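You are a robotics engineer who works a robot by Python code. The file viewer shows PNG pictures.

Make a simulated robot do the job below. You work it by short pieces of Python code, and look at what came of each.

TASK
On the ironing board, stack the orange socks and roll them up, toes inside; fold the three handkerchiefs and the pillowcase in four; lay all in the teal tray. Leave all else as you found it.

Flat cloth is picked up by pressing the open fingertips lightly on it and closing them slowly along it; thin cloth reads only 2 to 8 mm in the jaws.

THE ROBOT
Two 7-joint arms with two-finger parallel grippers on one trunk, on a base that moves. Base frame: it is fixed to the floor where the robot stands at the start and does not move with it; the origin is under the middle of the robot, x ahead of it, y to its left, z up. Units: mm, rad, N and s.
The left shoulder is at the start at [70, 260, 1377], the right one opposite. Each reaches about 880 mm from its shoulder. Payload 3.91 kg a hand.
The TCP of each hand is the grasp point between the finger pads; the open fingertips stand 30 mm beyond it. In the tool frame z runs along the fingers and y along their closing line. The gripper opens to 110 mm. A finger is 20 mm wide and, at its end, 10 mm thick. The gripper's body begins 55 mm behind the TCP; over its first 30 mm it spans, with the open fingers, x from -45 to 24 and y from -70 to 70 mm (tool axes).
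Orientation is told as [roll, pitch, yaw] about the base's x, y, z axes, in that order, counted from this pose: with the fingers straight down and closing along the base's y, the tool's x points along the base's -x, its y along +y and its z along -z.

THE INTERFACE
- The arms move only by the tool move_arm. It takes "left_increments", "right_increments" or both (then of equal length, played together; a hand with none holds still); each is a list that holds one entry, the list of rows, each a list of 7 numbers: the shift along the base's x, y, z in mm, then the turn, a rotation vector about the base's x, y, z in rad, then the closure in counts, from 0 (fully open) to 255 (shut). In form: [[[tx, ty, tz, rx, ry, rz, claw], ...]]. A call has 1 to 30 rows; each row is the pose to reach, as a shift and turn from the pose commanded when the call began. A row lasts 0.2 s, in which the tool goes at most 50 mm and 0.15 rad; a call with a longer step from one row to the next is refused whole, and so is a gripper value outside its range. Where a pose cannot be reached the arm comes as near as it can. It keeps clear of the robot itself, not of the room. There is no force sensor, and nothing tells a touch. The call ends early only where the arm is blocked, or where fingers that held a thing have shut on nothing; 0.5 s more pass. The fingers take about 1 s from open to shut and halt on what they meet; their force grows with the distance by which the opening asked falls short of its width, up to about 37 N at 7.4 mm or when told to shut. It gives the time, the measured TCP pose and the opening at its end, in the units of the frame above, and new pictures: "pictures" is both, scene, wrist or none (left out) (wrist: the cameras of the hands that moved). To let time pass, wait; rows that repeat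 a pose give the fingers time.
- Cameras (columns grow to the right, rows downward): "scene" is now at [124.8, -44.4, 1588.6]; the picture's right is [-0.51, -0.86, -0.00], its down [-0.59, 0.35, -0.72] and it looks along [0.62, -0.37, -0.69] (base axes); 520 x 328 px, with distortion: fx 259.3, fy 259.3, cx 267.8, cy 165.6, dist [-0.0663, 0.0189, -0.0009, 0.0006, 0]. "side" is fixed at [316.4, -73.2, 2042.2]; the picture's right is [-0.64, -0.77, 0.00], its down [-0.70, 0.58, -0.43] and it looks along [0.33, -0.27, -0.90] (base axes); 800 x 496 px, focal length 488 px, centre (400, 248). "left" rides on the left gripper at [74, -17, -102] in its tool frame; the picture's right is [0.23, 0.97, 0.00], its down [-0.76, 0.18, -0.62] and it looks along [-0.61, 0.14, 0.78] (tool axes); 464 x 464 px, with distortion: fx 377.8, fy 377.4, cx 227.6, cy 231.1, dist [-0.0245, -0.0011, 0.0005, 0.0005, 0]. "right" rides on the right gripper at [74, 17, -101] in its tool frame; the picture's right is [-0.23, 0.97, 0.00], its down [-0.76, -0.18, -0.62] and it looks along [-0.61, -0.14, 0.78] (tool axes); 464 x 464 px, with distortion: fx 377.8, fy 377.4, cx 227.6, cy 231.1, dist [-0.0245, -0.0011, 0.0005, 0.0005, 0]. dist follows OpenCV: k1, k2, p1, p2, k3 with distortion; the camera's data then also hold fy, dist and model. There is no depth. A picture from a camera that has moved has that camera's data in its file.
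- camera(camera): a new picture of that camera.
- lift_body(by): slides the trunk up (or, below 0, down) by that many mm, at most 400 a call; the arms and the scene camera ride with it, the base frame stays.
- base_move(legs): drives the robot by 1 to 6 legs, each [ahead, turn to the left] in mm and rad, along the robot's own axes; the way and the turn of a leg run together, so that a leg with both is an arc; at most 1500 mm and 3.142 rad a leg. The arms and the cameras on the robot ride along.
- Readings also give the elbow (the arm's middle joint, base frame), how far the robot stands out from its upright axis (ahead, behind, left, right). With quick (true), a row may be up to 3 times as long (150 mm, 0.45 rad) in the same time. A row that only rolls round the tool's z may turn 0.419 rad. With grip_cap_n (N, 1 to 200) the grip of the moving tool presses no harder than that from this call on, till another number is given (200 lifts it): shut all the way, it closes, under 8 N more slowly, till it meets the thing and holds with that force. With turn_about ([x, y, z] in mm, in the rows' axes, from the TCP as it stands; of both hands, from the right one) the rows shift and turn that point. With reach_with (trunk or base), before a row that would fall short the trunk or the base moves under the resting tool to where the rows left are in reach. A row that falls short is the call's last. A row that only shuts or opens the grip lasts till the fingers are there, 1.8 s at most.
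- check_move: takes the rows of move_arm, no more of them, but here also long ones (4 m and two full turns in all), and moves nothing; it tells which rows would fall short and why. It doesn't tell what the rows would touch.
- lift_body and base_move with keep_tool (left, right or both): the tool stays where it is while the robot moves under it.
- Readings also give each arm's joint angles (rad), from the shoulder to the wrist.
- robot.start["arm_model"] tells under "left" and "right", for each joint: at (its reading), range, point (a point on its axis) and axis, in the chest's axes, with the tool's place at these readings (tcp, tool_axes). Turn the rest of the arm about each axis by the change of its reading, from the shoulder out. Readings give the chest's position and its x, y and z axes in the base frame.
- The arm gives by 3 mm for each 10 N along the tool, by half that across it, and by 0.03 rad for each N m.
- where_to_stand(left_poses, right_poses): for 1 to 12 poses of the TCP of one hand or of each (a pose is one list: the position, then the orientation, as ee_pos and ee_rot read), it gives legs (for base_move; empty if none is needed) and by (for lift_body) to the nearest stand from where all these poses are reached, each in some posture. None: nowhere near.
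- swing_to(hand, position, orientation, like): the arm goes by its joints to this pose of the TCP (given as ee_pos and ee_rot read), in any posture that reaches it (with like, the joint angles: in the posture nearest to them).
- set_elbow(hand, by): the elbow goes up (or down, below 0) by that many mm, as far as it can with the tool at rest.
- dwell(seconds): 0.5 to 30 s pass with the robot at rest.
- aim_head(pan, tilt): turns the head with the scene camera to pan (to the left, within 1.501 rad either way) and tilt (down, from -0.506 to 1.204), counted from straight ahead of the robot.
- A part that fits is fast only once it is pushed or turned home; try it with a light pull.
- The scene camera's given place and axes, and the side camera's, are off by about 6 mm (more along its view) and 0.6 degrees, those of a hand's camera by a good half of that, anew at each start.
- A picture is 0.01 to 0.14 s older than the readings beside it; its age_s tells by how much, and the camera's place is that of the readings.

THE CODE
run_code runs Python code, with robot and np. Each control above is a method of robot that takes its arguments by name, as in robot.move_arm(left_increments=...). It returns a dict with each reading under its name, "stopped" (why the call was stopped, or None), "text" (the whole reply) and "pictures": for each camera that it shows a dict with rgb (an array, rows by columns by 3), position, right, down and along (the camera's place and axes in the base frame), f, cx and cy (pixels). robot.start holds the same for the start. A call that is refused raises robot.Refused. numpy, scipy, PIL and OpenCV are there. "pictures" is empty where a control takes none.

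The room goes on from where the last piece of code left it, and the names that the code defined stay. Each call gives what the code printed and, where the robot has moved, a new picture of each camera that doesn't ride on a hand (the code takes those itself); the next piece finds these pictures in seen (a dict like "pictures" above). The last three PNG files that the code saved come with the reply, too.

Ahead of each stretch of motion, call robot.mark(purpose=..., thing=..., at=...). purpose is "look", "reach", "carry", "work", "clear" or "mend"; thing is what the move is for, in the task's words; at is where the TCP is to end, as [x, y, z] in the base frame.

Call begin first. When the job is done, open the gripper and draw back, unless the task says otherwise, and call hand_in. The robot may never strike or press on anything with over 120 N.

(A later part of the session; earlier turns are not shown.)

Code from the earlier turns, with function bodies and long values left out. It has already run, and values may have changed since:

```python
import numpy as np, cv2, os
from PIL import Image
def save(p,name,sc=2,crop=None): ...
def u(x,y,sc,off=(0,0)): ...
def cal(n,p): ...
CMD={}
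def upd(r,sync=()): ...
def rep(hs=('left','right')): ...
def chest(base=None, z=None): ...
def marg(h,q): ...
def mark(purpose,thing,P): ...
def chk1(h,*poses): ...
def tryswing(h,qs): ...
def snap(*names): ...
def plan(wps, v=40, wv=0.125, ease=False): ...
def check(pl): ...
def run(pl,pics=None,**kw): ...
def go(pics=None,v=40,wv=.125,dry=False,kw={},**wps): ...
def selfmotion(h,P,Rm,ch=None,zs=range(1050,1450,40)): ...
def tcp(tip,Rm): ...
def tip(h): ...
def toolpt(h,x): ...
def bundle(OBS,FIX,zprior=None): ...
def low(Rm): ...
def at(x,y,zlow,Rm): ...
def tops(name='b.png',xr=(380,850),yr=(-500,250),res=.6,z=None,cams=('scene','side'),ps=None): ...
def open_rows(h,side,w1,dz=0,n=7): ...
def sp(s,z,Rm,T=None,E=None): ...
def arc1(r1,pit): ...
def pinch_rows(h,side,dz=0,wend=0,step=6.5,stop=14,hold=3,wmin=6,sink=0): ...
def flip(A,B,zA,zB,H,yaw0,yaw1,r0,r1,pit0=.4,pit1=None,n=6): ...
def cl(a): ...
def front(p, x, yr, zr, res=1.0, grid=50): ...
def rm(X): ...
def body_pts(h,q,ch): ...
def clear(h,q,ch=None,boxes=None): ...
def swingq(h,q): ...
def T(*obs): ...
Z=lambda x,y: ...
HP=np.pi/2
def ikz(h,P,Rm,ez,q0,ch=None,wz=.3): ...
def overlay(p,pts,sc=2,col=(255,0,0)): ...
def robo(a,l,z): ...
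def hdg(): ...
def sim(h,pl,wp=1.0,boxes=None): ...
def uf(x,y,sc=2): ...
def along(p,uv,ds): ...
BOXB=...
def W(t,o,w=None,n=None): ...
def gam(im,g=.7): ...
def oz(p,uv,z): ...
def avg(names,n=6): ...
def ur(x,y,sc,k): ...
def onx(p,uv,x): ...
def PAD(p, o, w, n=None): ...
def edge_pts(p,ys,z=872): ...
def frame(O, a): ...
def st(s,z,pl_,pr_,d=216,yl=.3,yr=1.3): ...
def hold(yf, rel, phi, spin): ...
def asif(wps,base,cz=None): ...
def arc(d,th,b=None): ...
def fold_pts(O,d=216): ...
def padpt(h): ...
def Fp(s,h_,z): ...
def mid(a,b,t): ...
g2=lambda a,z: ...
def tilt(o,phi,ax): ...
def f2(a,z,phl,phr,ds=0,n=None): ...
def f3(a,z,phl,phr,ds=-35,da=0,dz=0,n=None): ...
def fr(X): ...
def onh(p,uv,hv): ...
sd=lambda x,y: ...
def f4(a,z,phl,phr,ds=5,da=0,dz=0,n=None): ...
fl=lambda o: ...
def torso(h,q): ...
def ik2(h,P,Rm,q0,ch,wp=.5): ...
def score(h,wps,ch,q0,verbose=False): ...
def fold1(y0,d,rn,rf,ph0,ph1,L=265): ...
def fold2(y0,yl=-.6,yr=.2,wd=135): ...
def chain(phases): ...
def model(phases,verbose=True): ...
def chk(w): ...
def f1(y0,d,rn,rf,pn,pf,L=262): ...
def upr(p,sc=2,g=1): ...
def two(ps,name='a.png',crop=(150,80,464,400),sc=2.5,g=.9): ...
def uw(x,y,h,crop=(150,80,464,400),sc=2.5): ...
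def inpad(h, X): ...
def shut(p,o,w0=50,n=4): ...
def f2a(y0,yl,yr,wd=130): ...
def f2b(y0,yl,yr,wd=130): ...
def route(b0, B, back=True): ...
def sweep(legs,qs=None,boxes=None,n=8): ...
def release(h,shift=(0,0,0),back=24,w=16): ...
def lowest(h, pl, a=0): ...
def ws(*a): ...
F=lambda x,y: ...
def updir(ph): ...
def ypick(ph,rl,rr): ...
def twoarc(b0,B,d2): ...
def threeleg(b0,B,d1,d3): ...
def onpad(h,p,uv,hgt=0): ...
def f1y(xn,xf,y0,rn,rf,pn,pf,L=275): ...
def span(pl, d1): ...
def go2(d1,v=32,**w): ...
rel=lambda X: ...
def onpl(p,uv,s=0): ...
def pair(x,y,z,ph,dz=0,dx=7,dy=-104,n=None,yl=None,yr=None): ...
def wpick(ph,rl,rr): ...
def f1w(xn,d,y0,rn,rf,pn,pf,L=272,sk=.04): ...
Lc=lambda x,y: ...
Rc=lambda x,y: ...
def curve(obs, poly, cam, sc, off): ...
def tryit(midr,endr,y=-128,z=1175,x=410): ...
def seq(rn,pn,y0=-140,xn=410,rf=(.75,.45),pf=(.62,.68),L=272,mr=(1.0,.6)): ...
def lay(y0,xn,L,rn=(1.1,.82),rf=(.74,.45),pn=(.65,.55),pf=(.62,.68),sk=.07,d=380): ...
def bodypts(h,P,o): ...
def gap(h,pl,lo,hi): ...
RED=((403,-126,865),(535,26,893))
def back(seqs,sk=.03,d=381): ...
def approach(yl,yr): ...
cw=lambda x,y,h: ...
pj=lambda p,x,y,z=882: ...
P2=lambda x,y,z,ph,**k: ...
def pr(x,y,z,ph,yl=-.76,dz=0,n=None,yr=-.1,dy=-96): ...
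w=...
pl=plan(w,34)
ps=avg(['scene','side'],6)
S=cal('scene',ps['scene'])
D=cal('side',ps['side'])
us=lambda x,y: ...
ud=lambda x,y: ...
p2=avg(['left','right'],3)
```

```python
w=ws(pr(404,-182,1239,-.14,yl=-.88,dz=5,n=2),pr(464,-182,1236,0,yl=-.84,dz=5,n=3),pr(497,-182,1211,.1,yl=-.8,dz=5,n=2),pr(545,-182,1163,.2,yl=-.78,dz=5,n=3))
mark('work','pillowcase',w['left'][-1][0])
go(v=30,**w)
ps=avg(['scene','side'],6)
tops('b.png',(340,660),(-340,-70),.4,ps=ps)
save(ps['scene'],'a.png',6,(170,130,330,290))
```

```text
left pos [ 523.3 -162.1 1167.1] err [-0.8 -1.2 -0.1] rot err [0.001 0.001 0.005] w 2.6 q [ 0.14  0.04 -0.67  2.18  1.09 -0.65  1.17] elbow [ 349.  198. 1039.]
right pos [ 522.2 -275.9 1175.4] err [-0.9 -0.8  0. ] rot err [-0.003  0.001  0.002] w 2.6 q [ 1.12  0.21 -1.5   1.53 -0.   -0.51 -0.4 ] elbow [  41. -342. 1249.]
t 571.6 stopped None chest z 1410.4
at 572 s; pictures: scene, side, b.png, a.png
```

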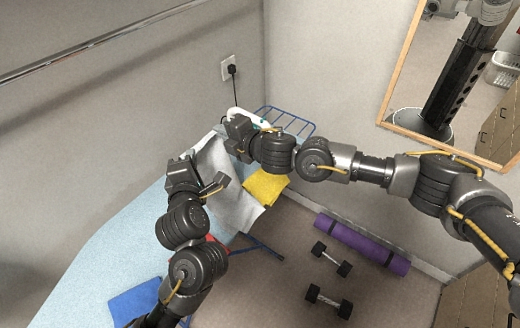

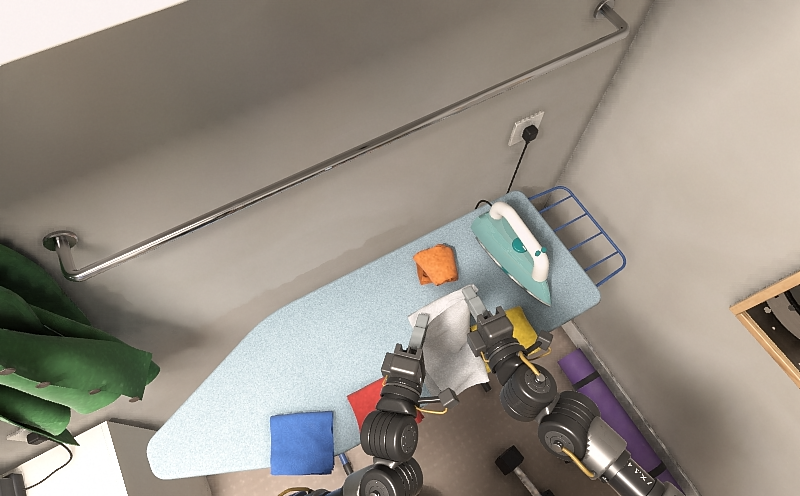

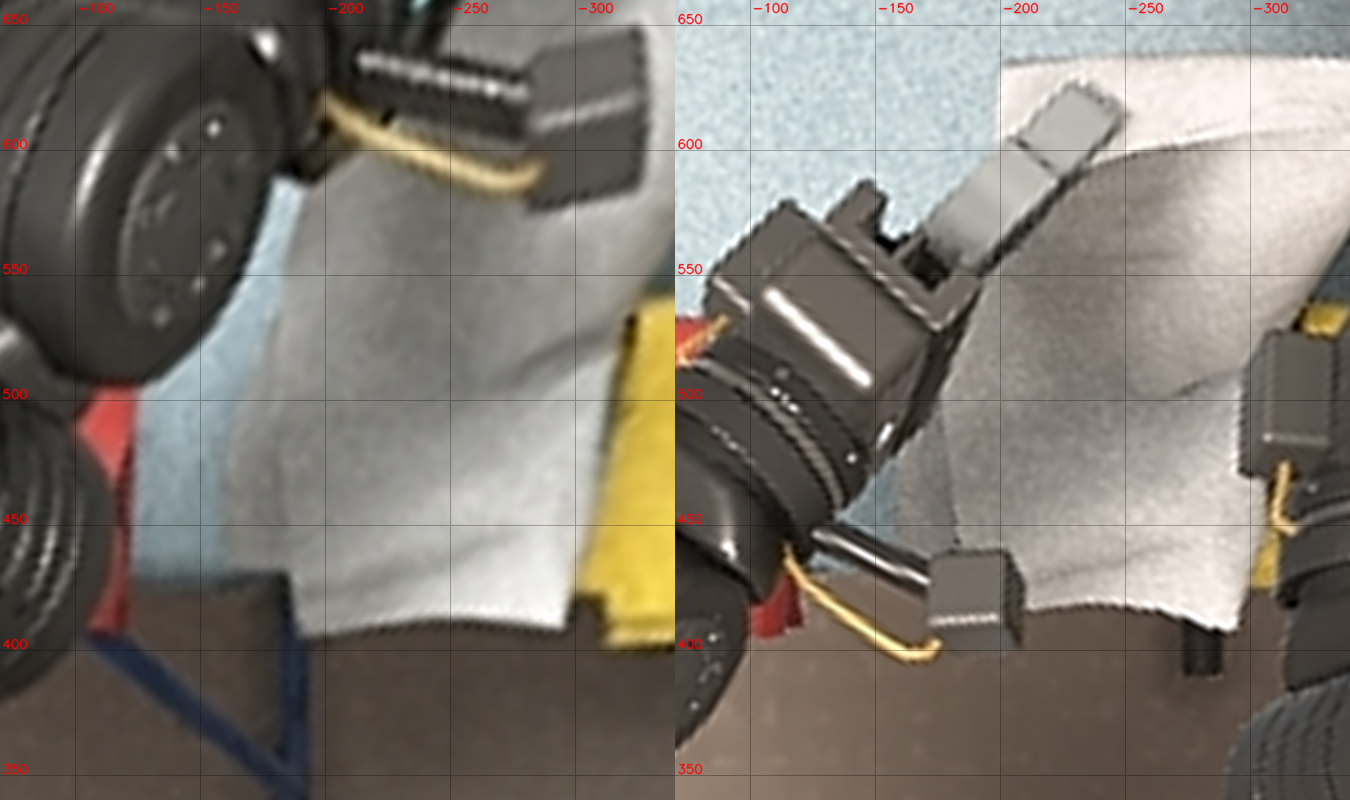

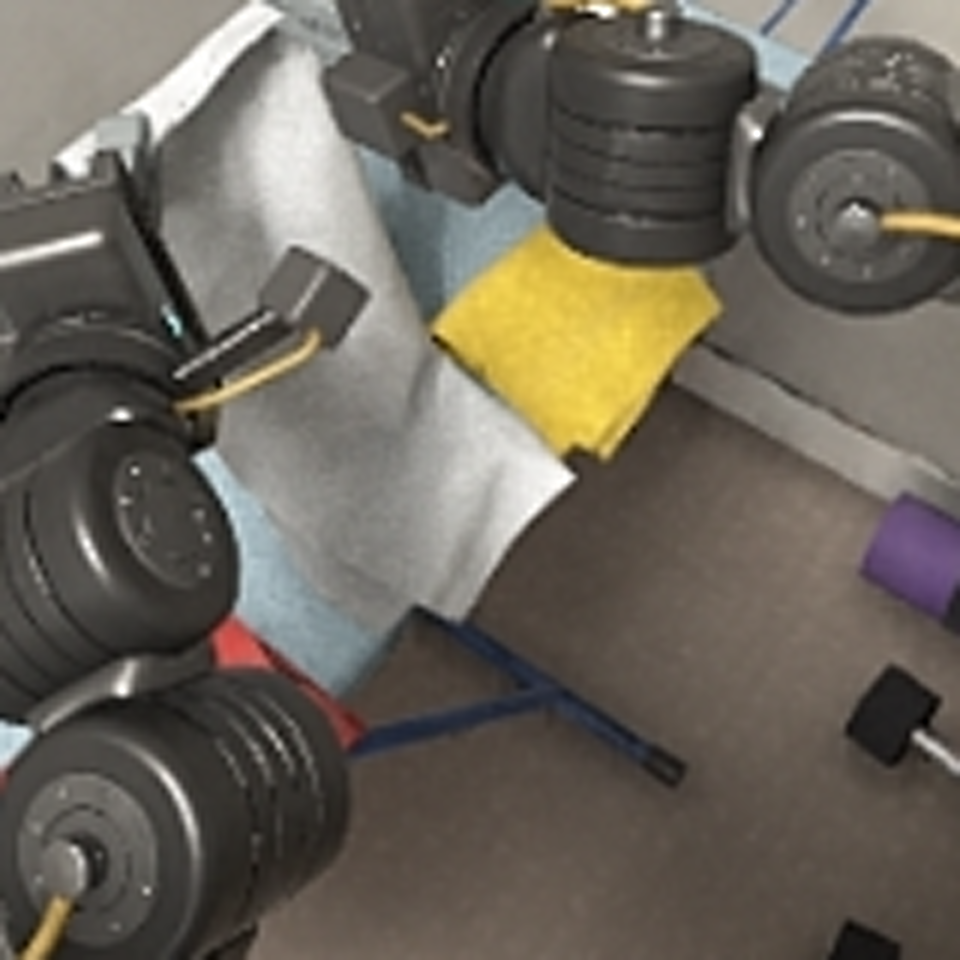

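```python
w=ws(pr(590,-179,1112,.3,yl=-.77,dz=3),pr(634,-175,1062,.4,yl=-.76,dz=1))
pl=plan(w,26); print(check(pl))
for h in pl: sim(h,pl,boxes=BOXB)
mark('work','pillowcase',w['left'][-1][0])
go(v=26,**w)
ps=avg(['scene','side'],8)
tops('b.png',(380,660),(-340,-100),.35,ps=ps)
save(ps['scene'],'a.png',6,(170,130,330,290))
```

```text
every row is in reach
left model end q [ 0.12  0.28 -0.49  1.92  0.66 -0.73  1.91] err 0.0 clear {'board': 106, 'iron': 282, 'rail': 265, 'wall': 213, 'coat': 174, 'side': 720, 'plug': 484} elbow [ 423.  259. 1049.]
right model end q [ 1.09 -0.16 -1.48  0.85 -0.16 -0.27 -0.44] err 0.0 clear {'board': 147, 'iron': 129, 'rail': 263, 'wall': 206, 'coat': 547, 'side': 520, 'plug': 390} elbow [ 145. -251. 1241.]
left pos [ 614.  -154.8 1070.9] err [ 0.  -0.5  0.4] rot err [ 0.002 -0.005 -0.   ] w 2.6 q [ 0.15  0.34 -0.57  1.92  0.71 -0.74  1.95] elbow [ 441.  261. 1056.]
right pos [ 613.8 -268.6 1075.8] err [-0.3 -0.6 -0.2] rot err [ 0.001 -0.005 -0.   ] w 2.6 q [ 1.1  -0.16 -1.53  0.86 -0.14 -0.27 -0.39] elbow [ 145. -254. 1245.]
t 574.3 stopped None chest z 1410.8
at 574 s; pictures: scene, side, b.png, a.png
```

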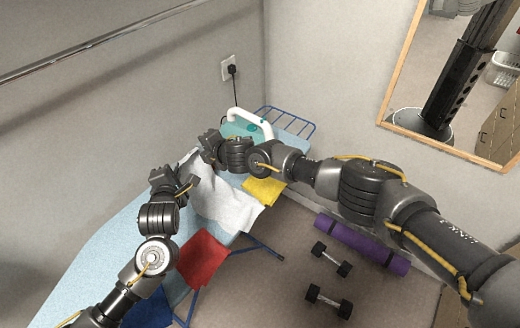

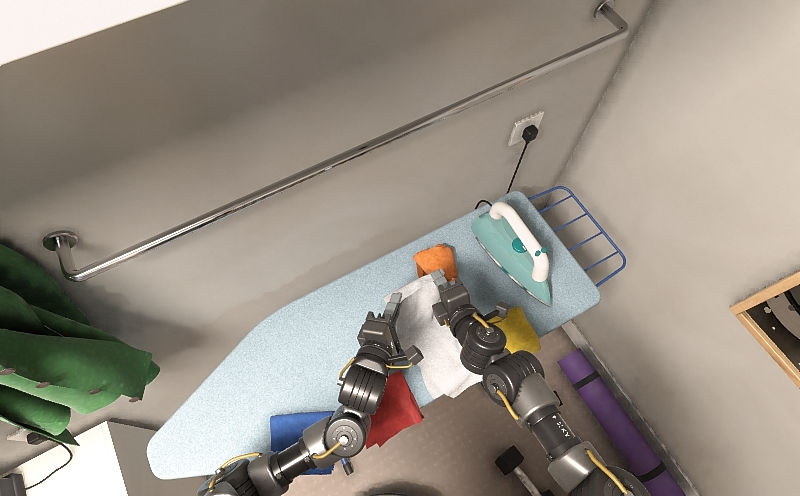

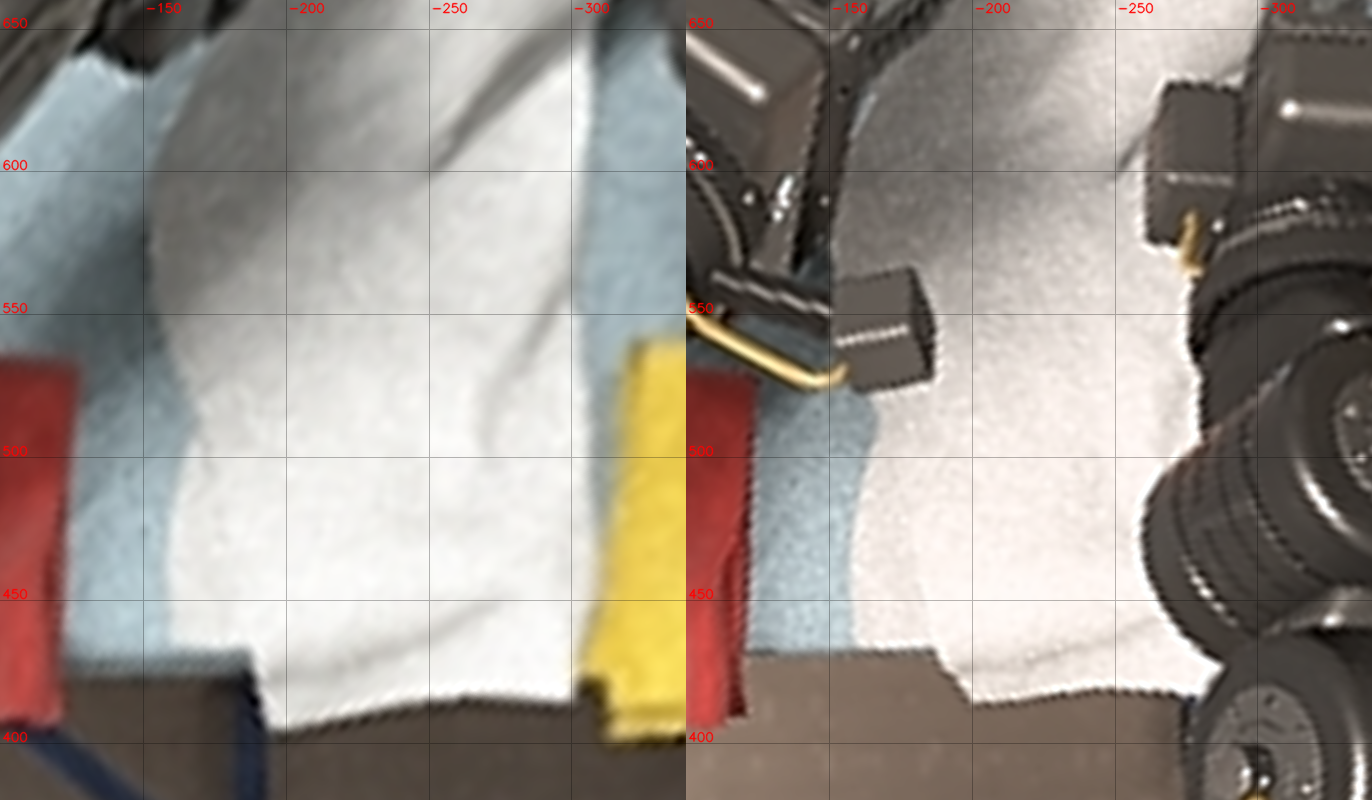

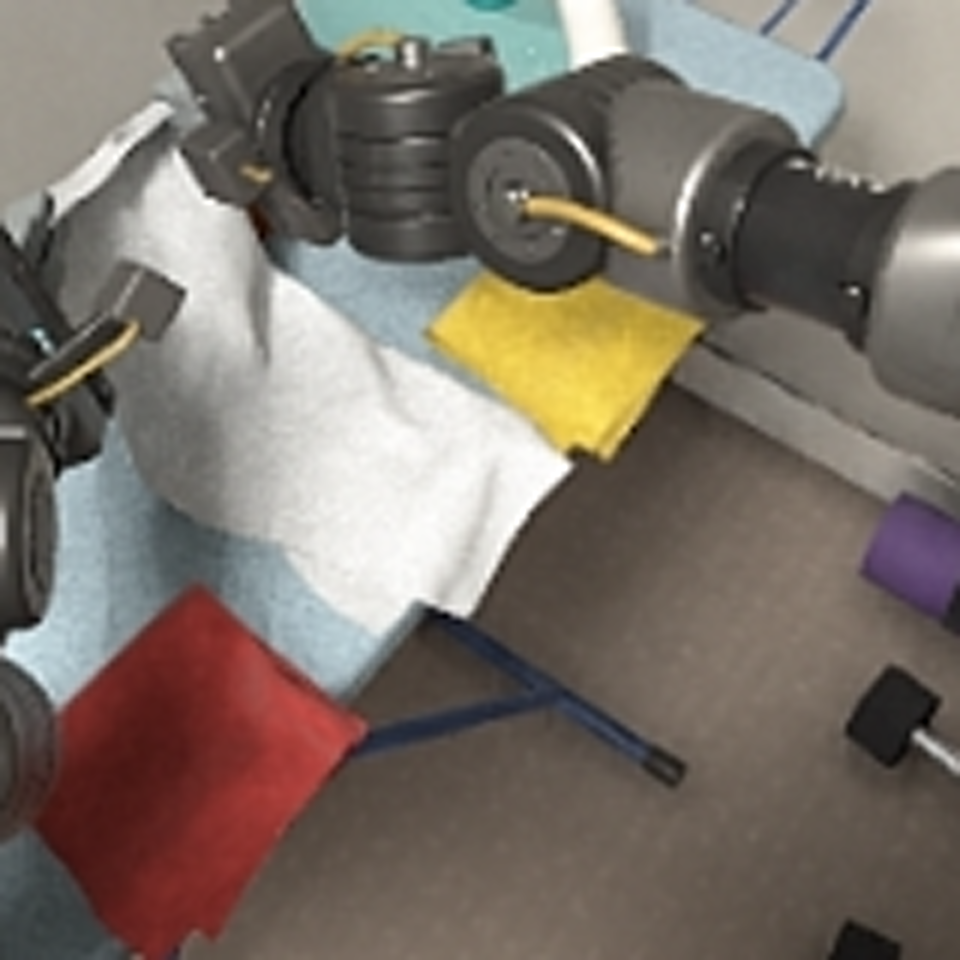

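```python
S=cal('scene',ps['scene']); D=cal('side',ps['side'])
print('B',T((D,pj(D,413.5,-199.5)),(S,pj(S,403.5,-193))),'A',T((D,pj(D,432,-158)),(S,pj(S,433,-160))))
for dy,yr in ((-80,-.1),(-80,.1),(-88,0)):
    w=ws(pr(592,-183,1039,.4),pr(522,-203,979,.35,dz=5,dy=(dy-96)/2),pr(466,-217,930,.3,dz=14,dy=dy,yr=yr),pr(434,-222,898,.25,dz=24,dy=dy,yr=yr))
    oL=hold(0,-.76,0,-HP)
    w2={'left':w['left']+[PAD((395,-185,890),oL,30),PAD((385,-177,848),oL,56),PAD((421,-211,848),oL,56),PAD((421,-211,881),oL,2)],'right':w['right']}
    pl=plan(w2,30); print(dy,yr,check(pl)[:160]); print(gap('left',pl,*RED))
```

```text
B (array([ 416.2, -205. ,  847.8]), [0.1, 0.1]) A (array([ 431.3, -158. ,  886.9]), [0.6, 0.6])
-80 -0.1 left hand would fall short: row 14, 15, 16, 17, 18 (row 14: the arm would meet the robot's body; short by 16.0 mm and 0.0 rad; the last pose is in reach with th
[107, 93, 79, 63, 47, 30, 13, 0, 0, 3, 5, 22, 38, 45, 48, 30, 12, 12]
-80 0.1 left hand would fall short: row 14, 15, 16, 17, 18 (row 14: the arm would meet the robot's body; short by 16.0 mm and 0.0 rad; the last pose is in reach with th
[107, 93, 79, 63, 47, 30, 13, 0, 0, 3, 5, 22, 38, 45, 48, 30, 12, 12]
-88 0 left hand would fall short: row 14, 15, 16, 17, 18 (row 14: the arm would meet the robot's body; short by 16.0 mm and 0.0 rad; the last pose is in reach with th
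[107, 93, 79, 63, 47, 30, 13, 0, 0, 3, 5, 22, 38, 45, 48, 30, 12, 12]
at 574 s; pictures: scene, side
```

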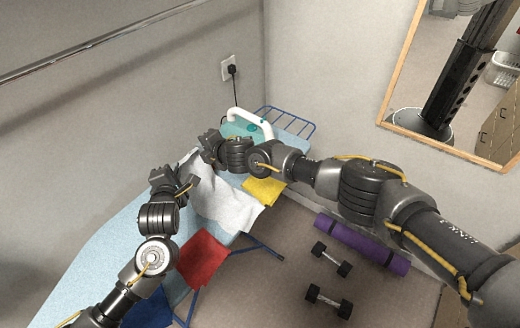

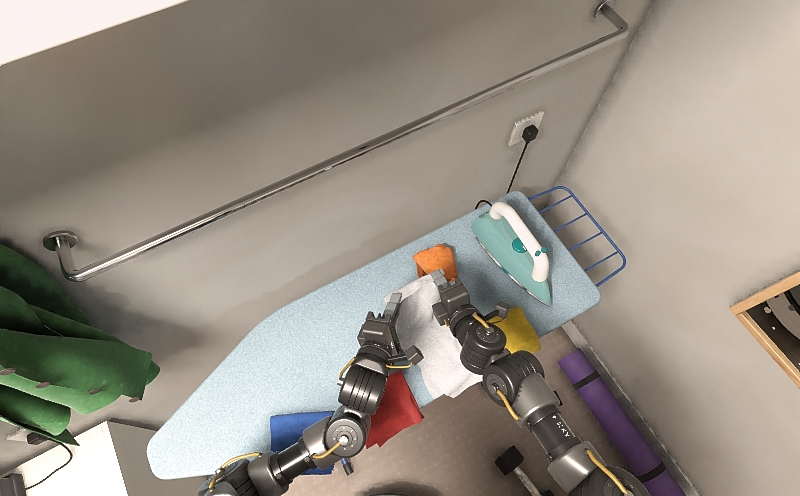

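```python
p2=avg(['left','right'],4); two(p2,'c.png',(0,0,464,464),1.6)
ps=avg(['scene','side'],12)
def enh(p,crop,sc,lo,hi):
    im=p['rgb'][crop[1]:crop[3],crop[0]:crop[2]].astype(float); im=np.clip((im-lo)/(hi-lo),0,1)*255
    return cv2.resize(im.astype(np.uint8),None,fx=sc,fy=sc,interpolation=cv2.INTER_CUBIC)
Image.fromarray(enh(ps['scene'],(175,150,275,245),10,90,250)).save('a.png')
Image.fromarray(enh(ps['side'],(385,300,485,405),10,90,255)).save('b.png')
```

```text
at 574 s; pictures: c.png, a.png, b.png
```

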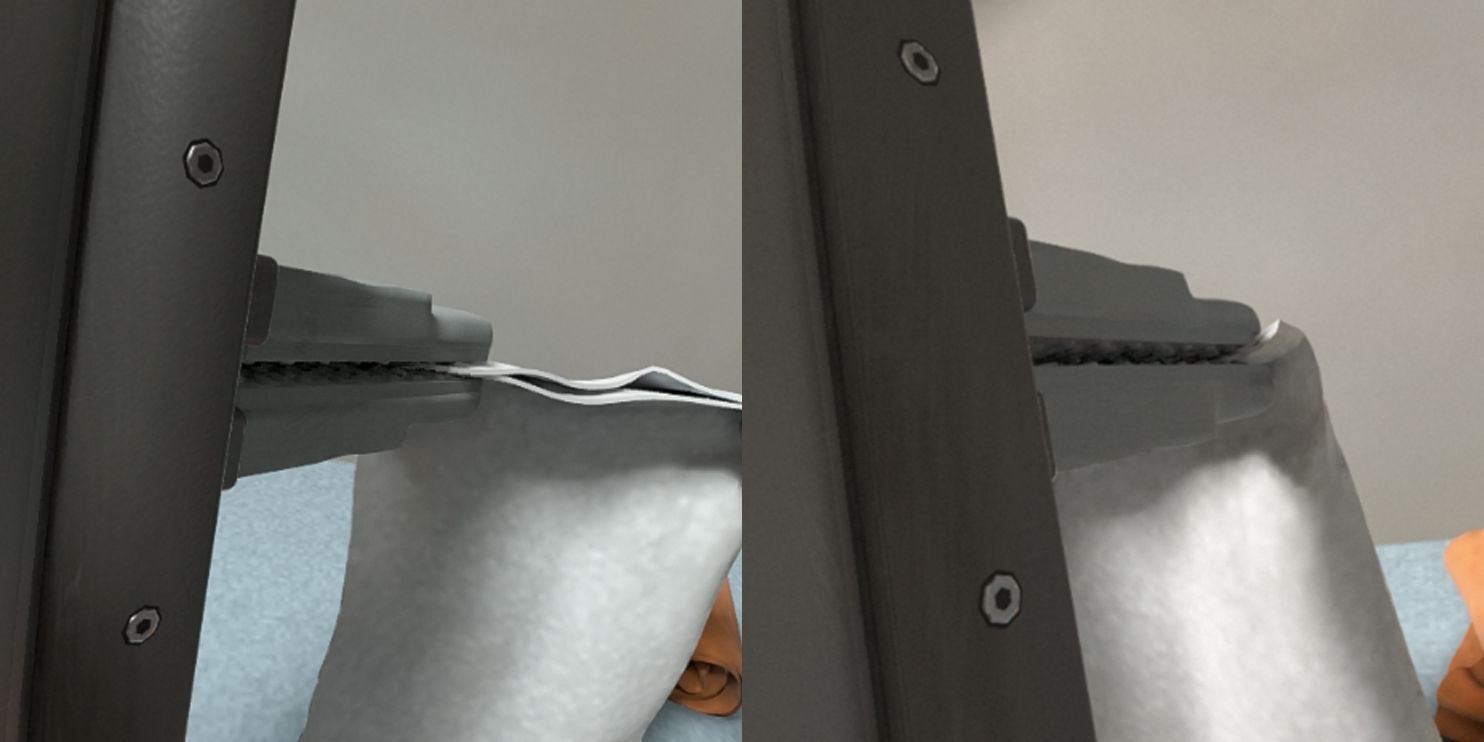

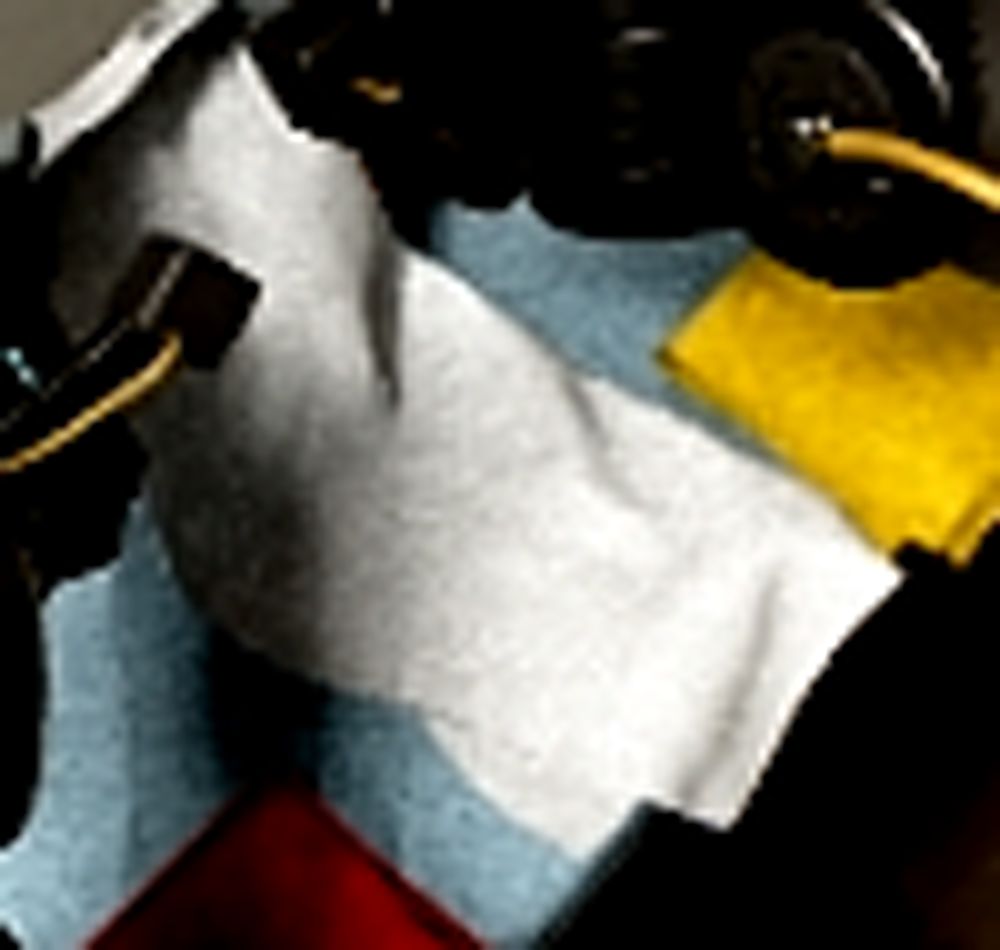

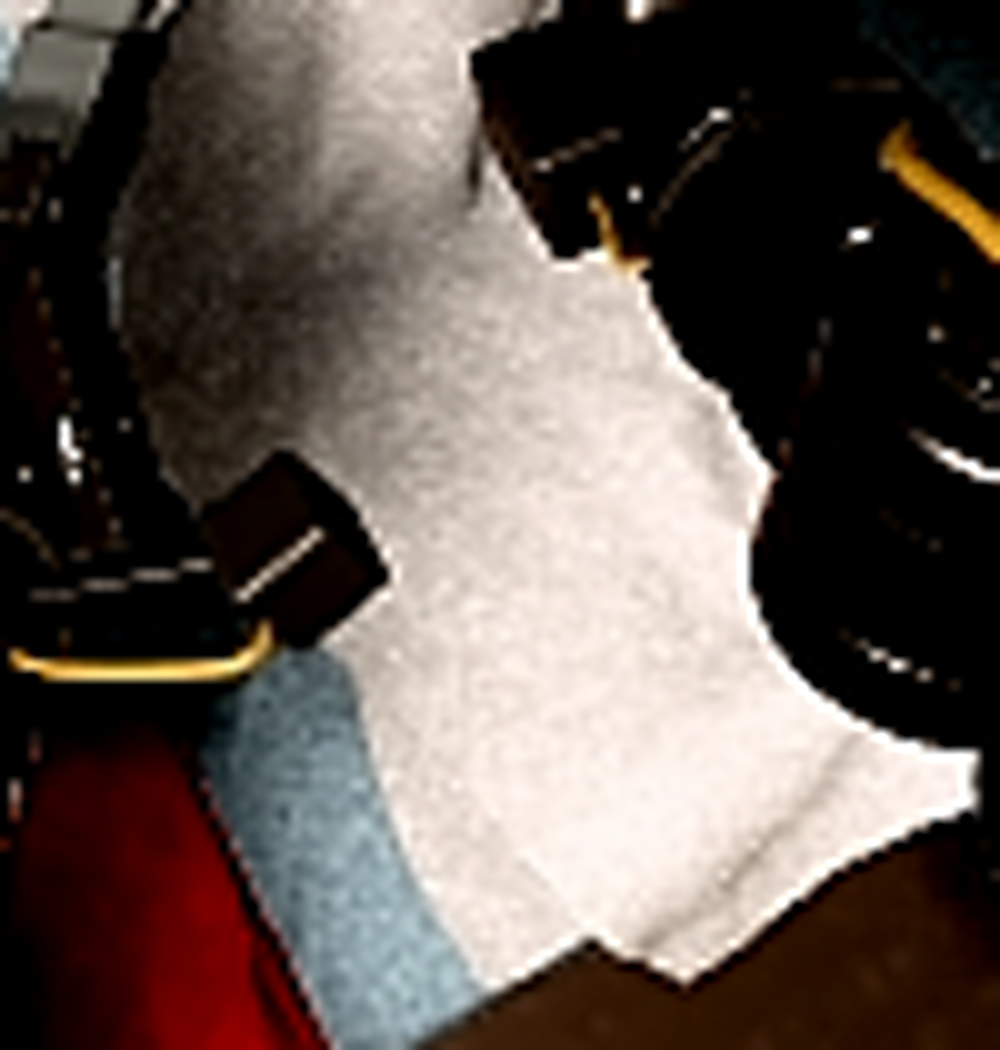

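```python
b_now=(chest()[0][0],chest()[0][1],hdg())
def Nplan(yl=-.84):
    w=ws(pr(592,-183,1039,.4),pr(510,-207,985,.4,dz=3,dy=-92,yl=-.78),pr(445,-226,945,.38,dz=5,dy=-86,yl=-.8),pr(425,-229,897,.25,dz=24,dy=-82,yl=-.8))
    oT=hold(0,yl,-.42,-HP); oF=hold(0,-.8,0,-HP)
    wl=w['left']+[PAD((398,-200,895),hold(0,yl,.2,-HP),24),PAD((385,-185,835),oT,60),PAD((423,-222,838),oT,60),PAD((418,-222,881),oF,2),W((432,-182,897),hold(0,-.76,.25,-HP))]
    wr=w['right']+[w['right'][-1]]*4+[W((431,-272,893),hold(0,-.1,.15,-HP))]
    return {'left':wl,'right':wr}
for cz in (1411,1340,1290,1240,1200):
    for yl in (-.84,-.95):
        w=Nplan(yl); w0={h:[CMD[h]+(None,)]+w[h] for h in w}
        print(cz,yl,chk(chain([(b_now,cz,w0)]))[:150])
pl=plan(Nplan(),30); print(gap('left',pl,*RED))
```

```text
1411 -0.84 left hand would fall short: row 7, 8, 9 (row 7: the arm would meet the robot's body; short by 45.0 mm and 0.436 rad; another posture of the arm reache
1411 -0.95 left hand would fall short: row 7, 8, 9 (row 7: the arm would meet the robot's body; short by 25.0 mm and 0.244 rad; another posture of the arm reache
1340 -0.84 left hand would fall short: row 7, 8, 9 (row 7: the arm would meet the robot's body; short by 12.0 mm and 0.122 rad; another posture of the arm reache
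1340 -0.95 every row is in reach
1290 -0.84 every row is in reach
1290 -0.95 every row is in reach
1240 -0.84 every row is in reach
1240 -0.95 every row is in reach
1200 -0.84 left hand would fall short: row 1, 2, 3, 4 (row 1: the arm would meet the robot's body; short by 17.0 mm and 0.0 rad; another posture of the arm reach
1200 -0.95 left hand would fall short: row 1, 2, 3, 4 (row 1: the arm would meet the robot's body; short by 17.0 mm and 0.0 rad; another posture of the arm reach
[107, 93, 80, 66, 52, 38, 25, 13, 11, 12, 13, 18, 28, 34, 39, 44, 49, 52, 36, 19, 17, 15, 12, 12, 10, 8, 4]
at 574 s; pictures: scene, side
```

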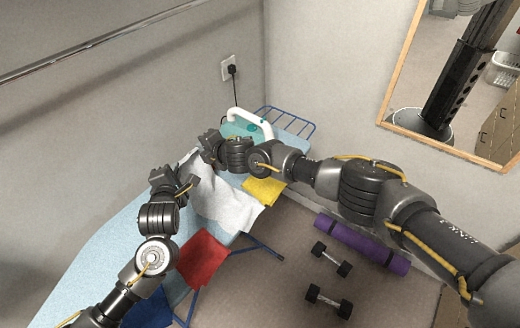

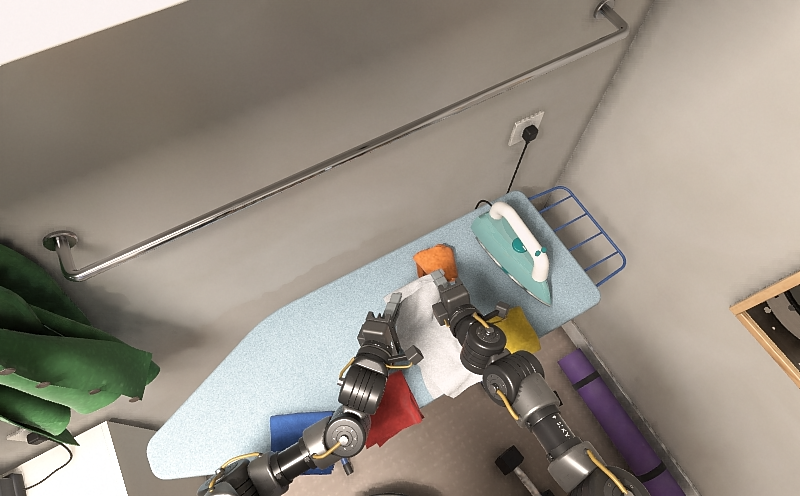

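```python
w=ws(pr(592,-183,1039,.4),pr(510,-206,987,.4,dz=6,dy=-94,yl=-.78),pr(446,-224,946,.38,dz=14,dy=-91,yl=-.8),pr(425,-227,897,.25,dz=32,dy=-87,yl=-.8))
pl=plan(w,26); print(check(pl),gap('left',pl,*RED),lowest('left',pl),lowest('right',pl))
mark('work','pillowcase',w['left'][-1][0])
go(v=26,**w)
ps=avg(['scene','side','left','right'],6)
tops('b.png',(360,660),(-380,-100),.4,ps=ps)
two(ps,'c.png',(0,0,464,464),1.6)
```

```text
every row is in reach [107, 93, 80, 66, 53, 40, 29, 20, 10, 9, 12, 13, 11] [998, 986, 973, 959, 946, 933, 922, 1042, 1032, 1020, 1007, None, None] [1022, 1010, 998, 986, 975, 1090, 1081, 1073, None, None, None, None, None]
left pos [ 404.2 -206.3  902.9] err [-0.5 -0.8  0.7] rot err [0.003 0.005 0.002] w 2.6 q [ 0.04 -0.11 -0.84  1.2   0.97 -0.    1.94] elbow [ 276.  196. 1039.]
right pos [ 403.  -311.4  937.7] err [-0.5 -0.4 -0.1] rot err [-0.003  0.001  0.001] w 2.6 q [ 0.77  0.33 -1.65  1.23  0.33 -0.08 -0.61] elbow [ -46. -299. 1145.]
t 577.6 stopped None chest z 1411.1
at 578 s; pictures: scene, side, b.png, c.png
```

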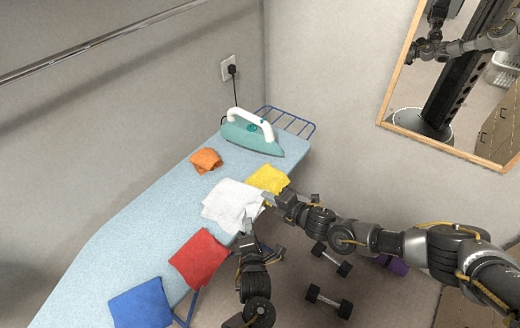

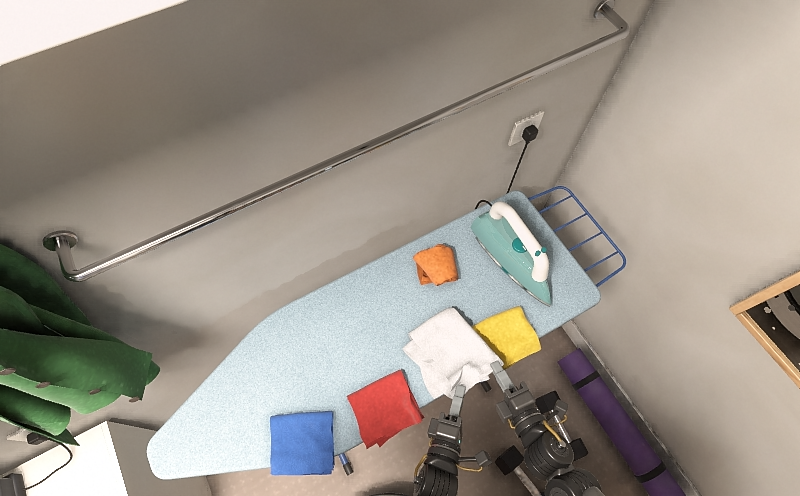

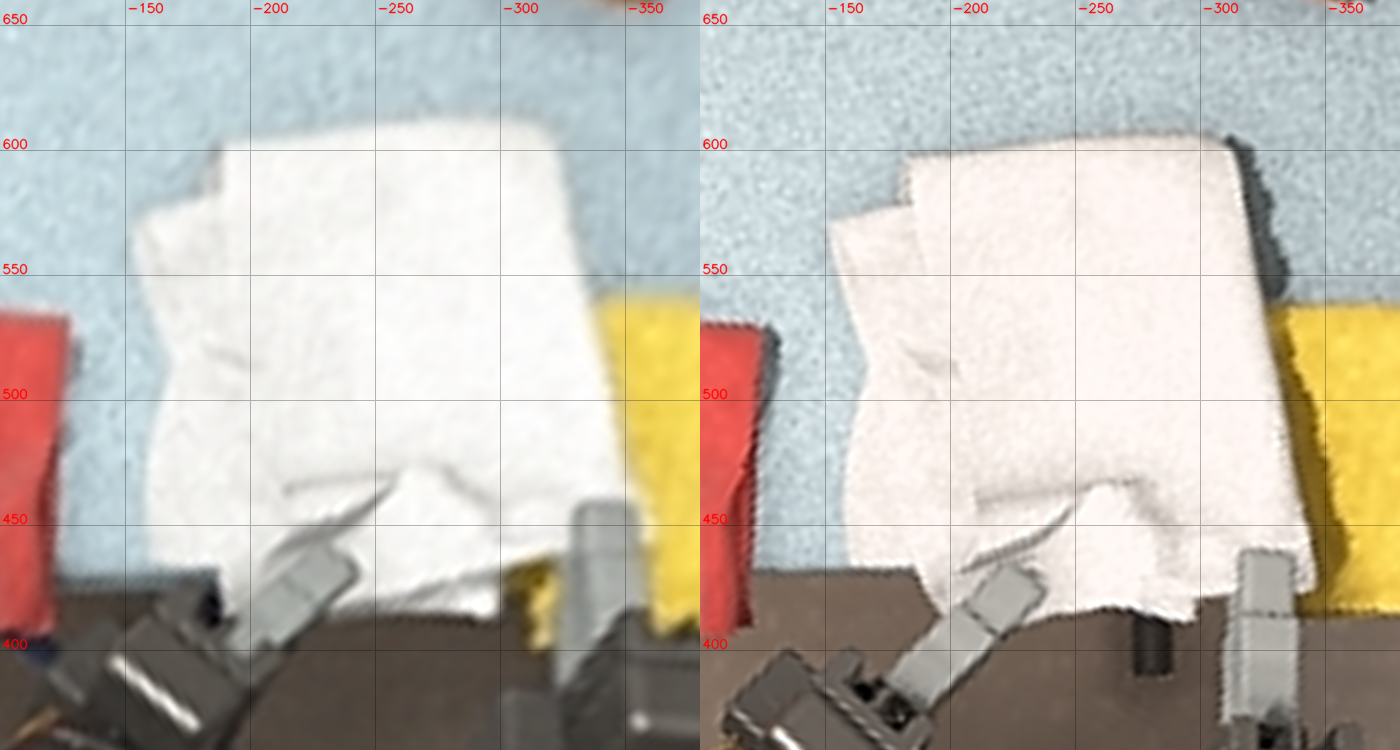

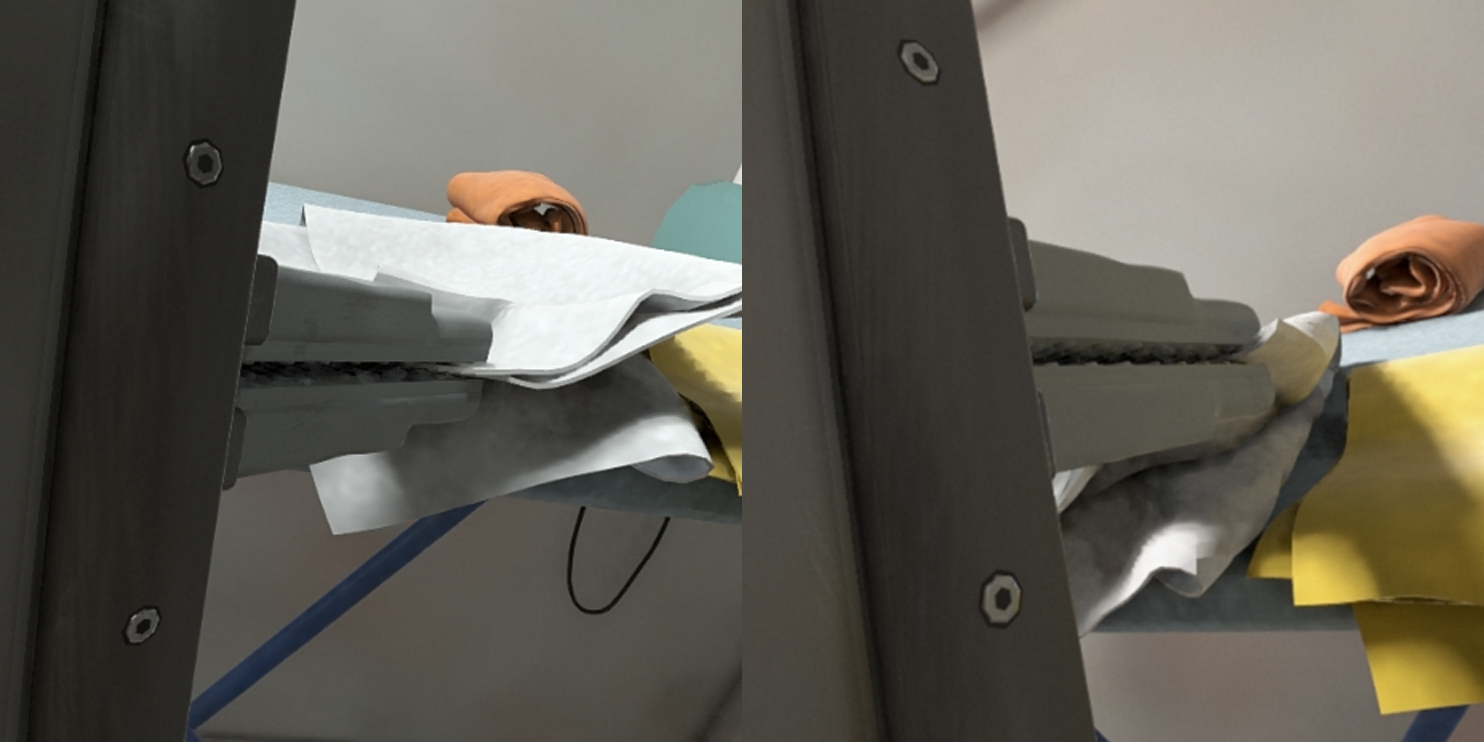

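```python
Pl,ol=CMD['left']; p=padpt('left')
wl=[PAD(p,ol,16,2),PAD(p-24*fl(ol)+[0,0,-3],ol,18,2),PAD(p-58*fl(ol)+[0,0,-10],hold(0,-.84,.15,-HP),40,2)]
pl=plan({'left':wl}); print(check(pl),gap('left',pl,*RED))
mark('mend','pillowcase',wl[-1][0])
go(left=wl)
cR=CMD['right']
r=upd(robot.lift_body(by=-125,keep_tool='both'),('left','right')); rep(); print(r['stopped'], (CMD['right'][0]-cR[0]).round(1))
ps=avg(['scene','side','left','right'],6)
tops('b.png',(360,660),(-380,-100),.4,ps=ps)
two(ps,'c.png',(0,0,464,464),1.6)
```

```text
every row is in reach [10, 11, 12, 22, 30, 40]
left pos [ 368.2 -163.1  909.8] err [ 0.  -0.7  1. ] rot err [0.001 0.003 0.002] w 40.3 q [-0.05 -0.06 -0.94  1.29  1.05  0.1   1.87] elbow [ 265.  236. 1035.]
t 579.3 stopped None chest z 1411.2
left pos [ 368.  -164.1  909.4] err [0. 0. 0.] rot err [0. 0. 0.] w 40.3 q [-0.06 -0.02 -1.    1.79  1.13 -0.14  1.47] elbow [276. 250. 910.]
right pos [ 403.1 -311.9  938.3] err [0. 0. 0.] rot err [0. 0. 0.] w 2.6 q [ 0.95  0.47 -1.63  1.64  0.2  -0.36 -0.54] elbow [ -68. -353. 1083.]
t 582.0 stopped None chest z 1288.0
None [-0.4 -0.9  0.5]
at 582 s; pictures: scene, side, b.png, c.png
```

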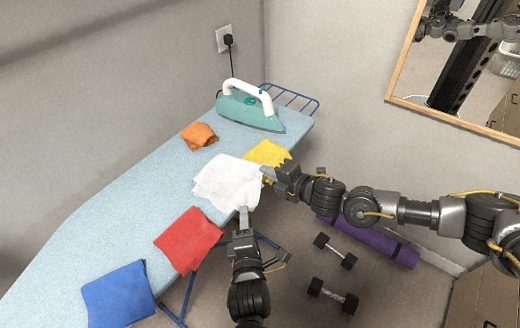

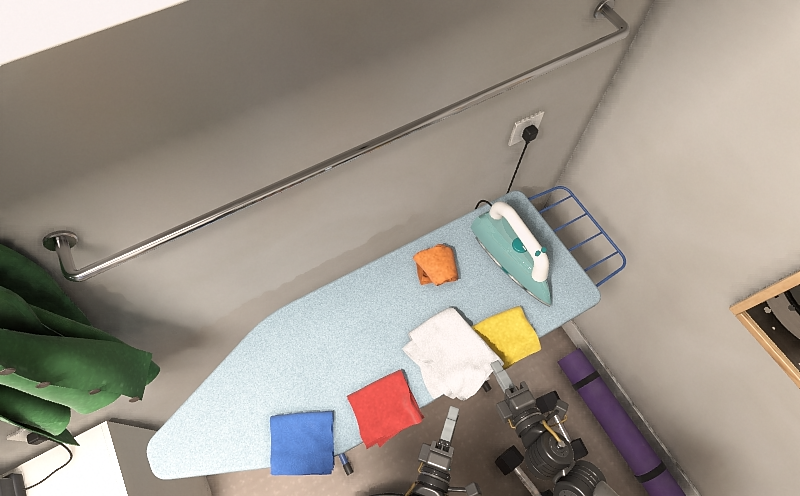

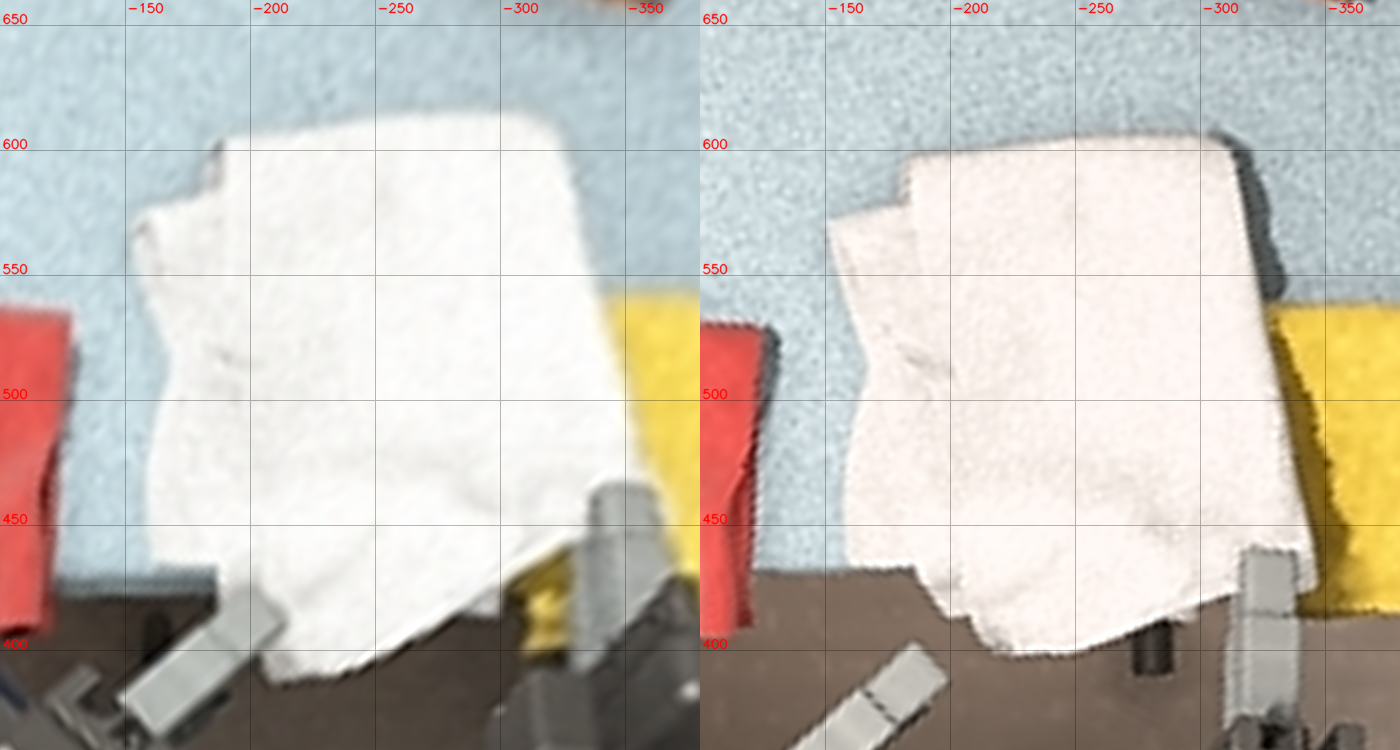

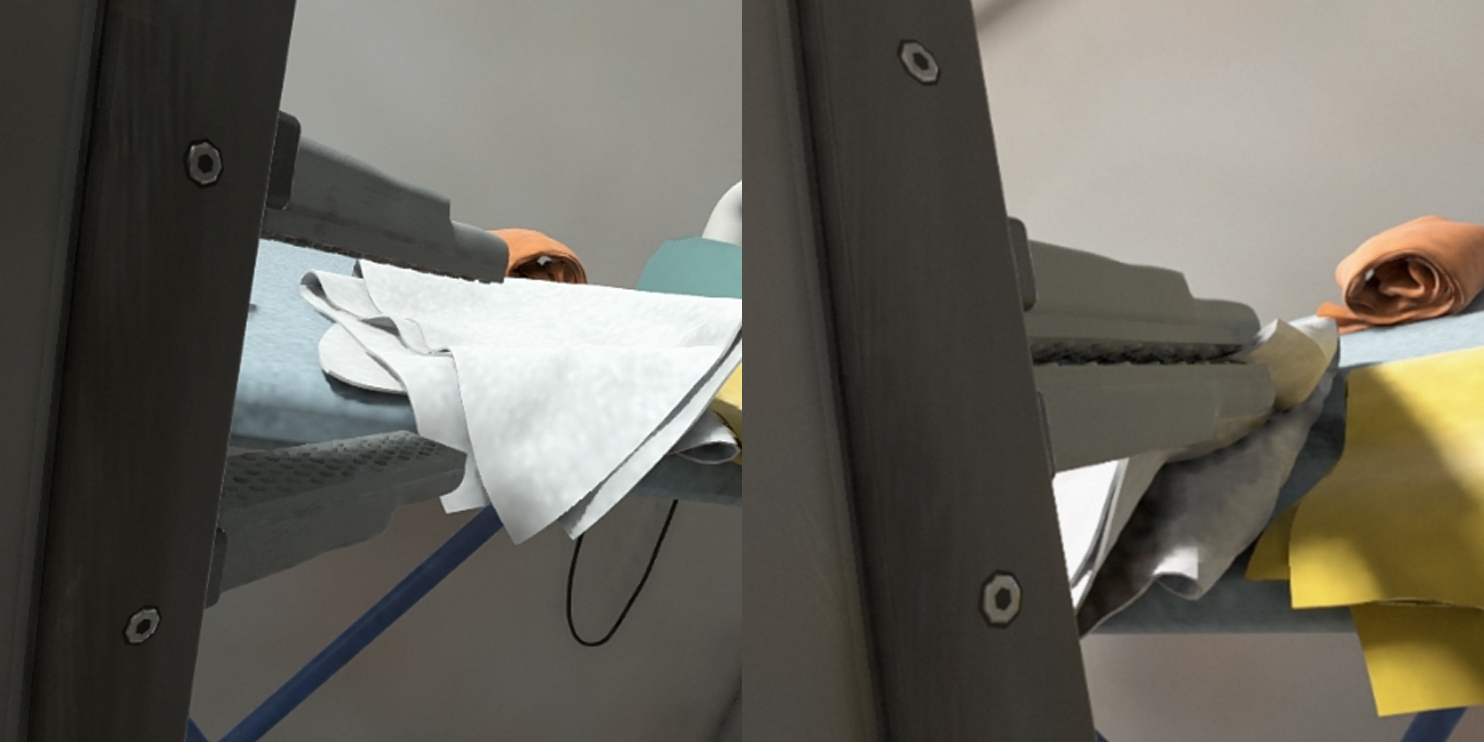

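```python
S=cal('scene',ps['scene']); D=cal('side',ps['side']); Lw=cal('left',ps['left']); Rw=cal('right',ps['right'])
print('B',T((Lw,cw(445,513,'left')),(D,pj(D,413,-199))))
print('D',T((Lw,cw(515,544,'left')),(D,pj(D,399,-216)),(S,pj(S,386,-208))))
print('C',T((Lw,cw(573,540,'left')),(D,pj(D,398,-228))),T((Lw,cw(573,540,'left')),(S,pj(S,388,-228))))
for x in (400,405,410,415): print(x,[onx(Lw,cw(a,b,'left'),x).round() for a,b in ((445,513),(515,544),(573,540),(470,440),(455,350))])
two(ps,'c.png',(170,140,464,360),3.4)
save(ps['side'],'b.png',12,(430,355,505,415)); save(ps['scene'],'a.png',12,(205,165,280,230))
```

```text
B (array([ 415.3, -205.2,  848.7]), [0.8, 0.8])
D (array([ 400.2, -222.9,  849.5]), [1.6, 1.4, 0.7])
C (array([ 397.7, -236.6,  855.4]), [4.0, 4.0]) (array([ 399.9, -242.1,  853.4]), [0.6, 0.6])
400 [array([ 400., -200.,  858.]), array([ 400., -225.,  850.]), array([ 400., -243.,  853.]), array([ 400., -202.,  882.]), array([ 400., -191.,  907.])]
405 [array([ 405., -202.,  855.]), array([ 405., -227.,  847.]), array([ 405., -246.,  850.]), array([ 405., -204.,  880.]), array([ 405., -192.,  906.])]
410 [array([ 410., -204.,  852.]), array([ 410., -230.,  843.]), array([ 410., -250.,  847.]), array([ 410., -206.,  877.]), array([ 410., -194.,  904.])]
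415 [array([ 415., -206.,  849.]), array([ 415., -233.,  840.]), array([ 415., -253.,  844.]), array([ 415., -208.,  875.]), array([ 415., -196.,  903.])]
at 582 s; pictures: c.png, b.png, a.png
```

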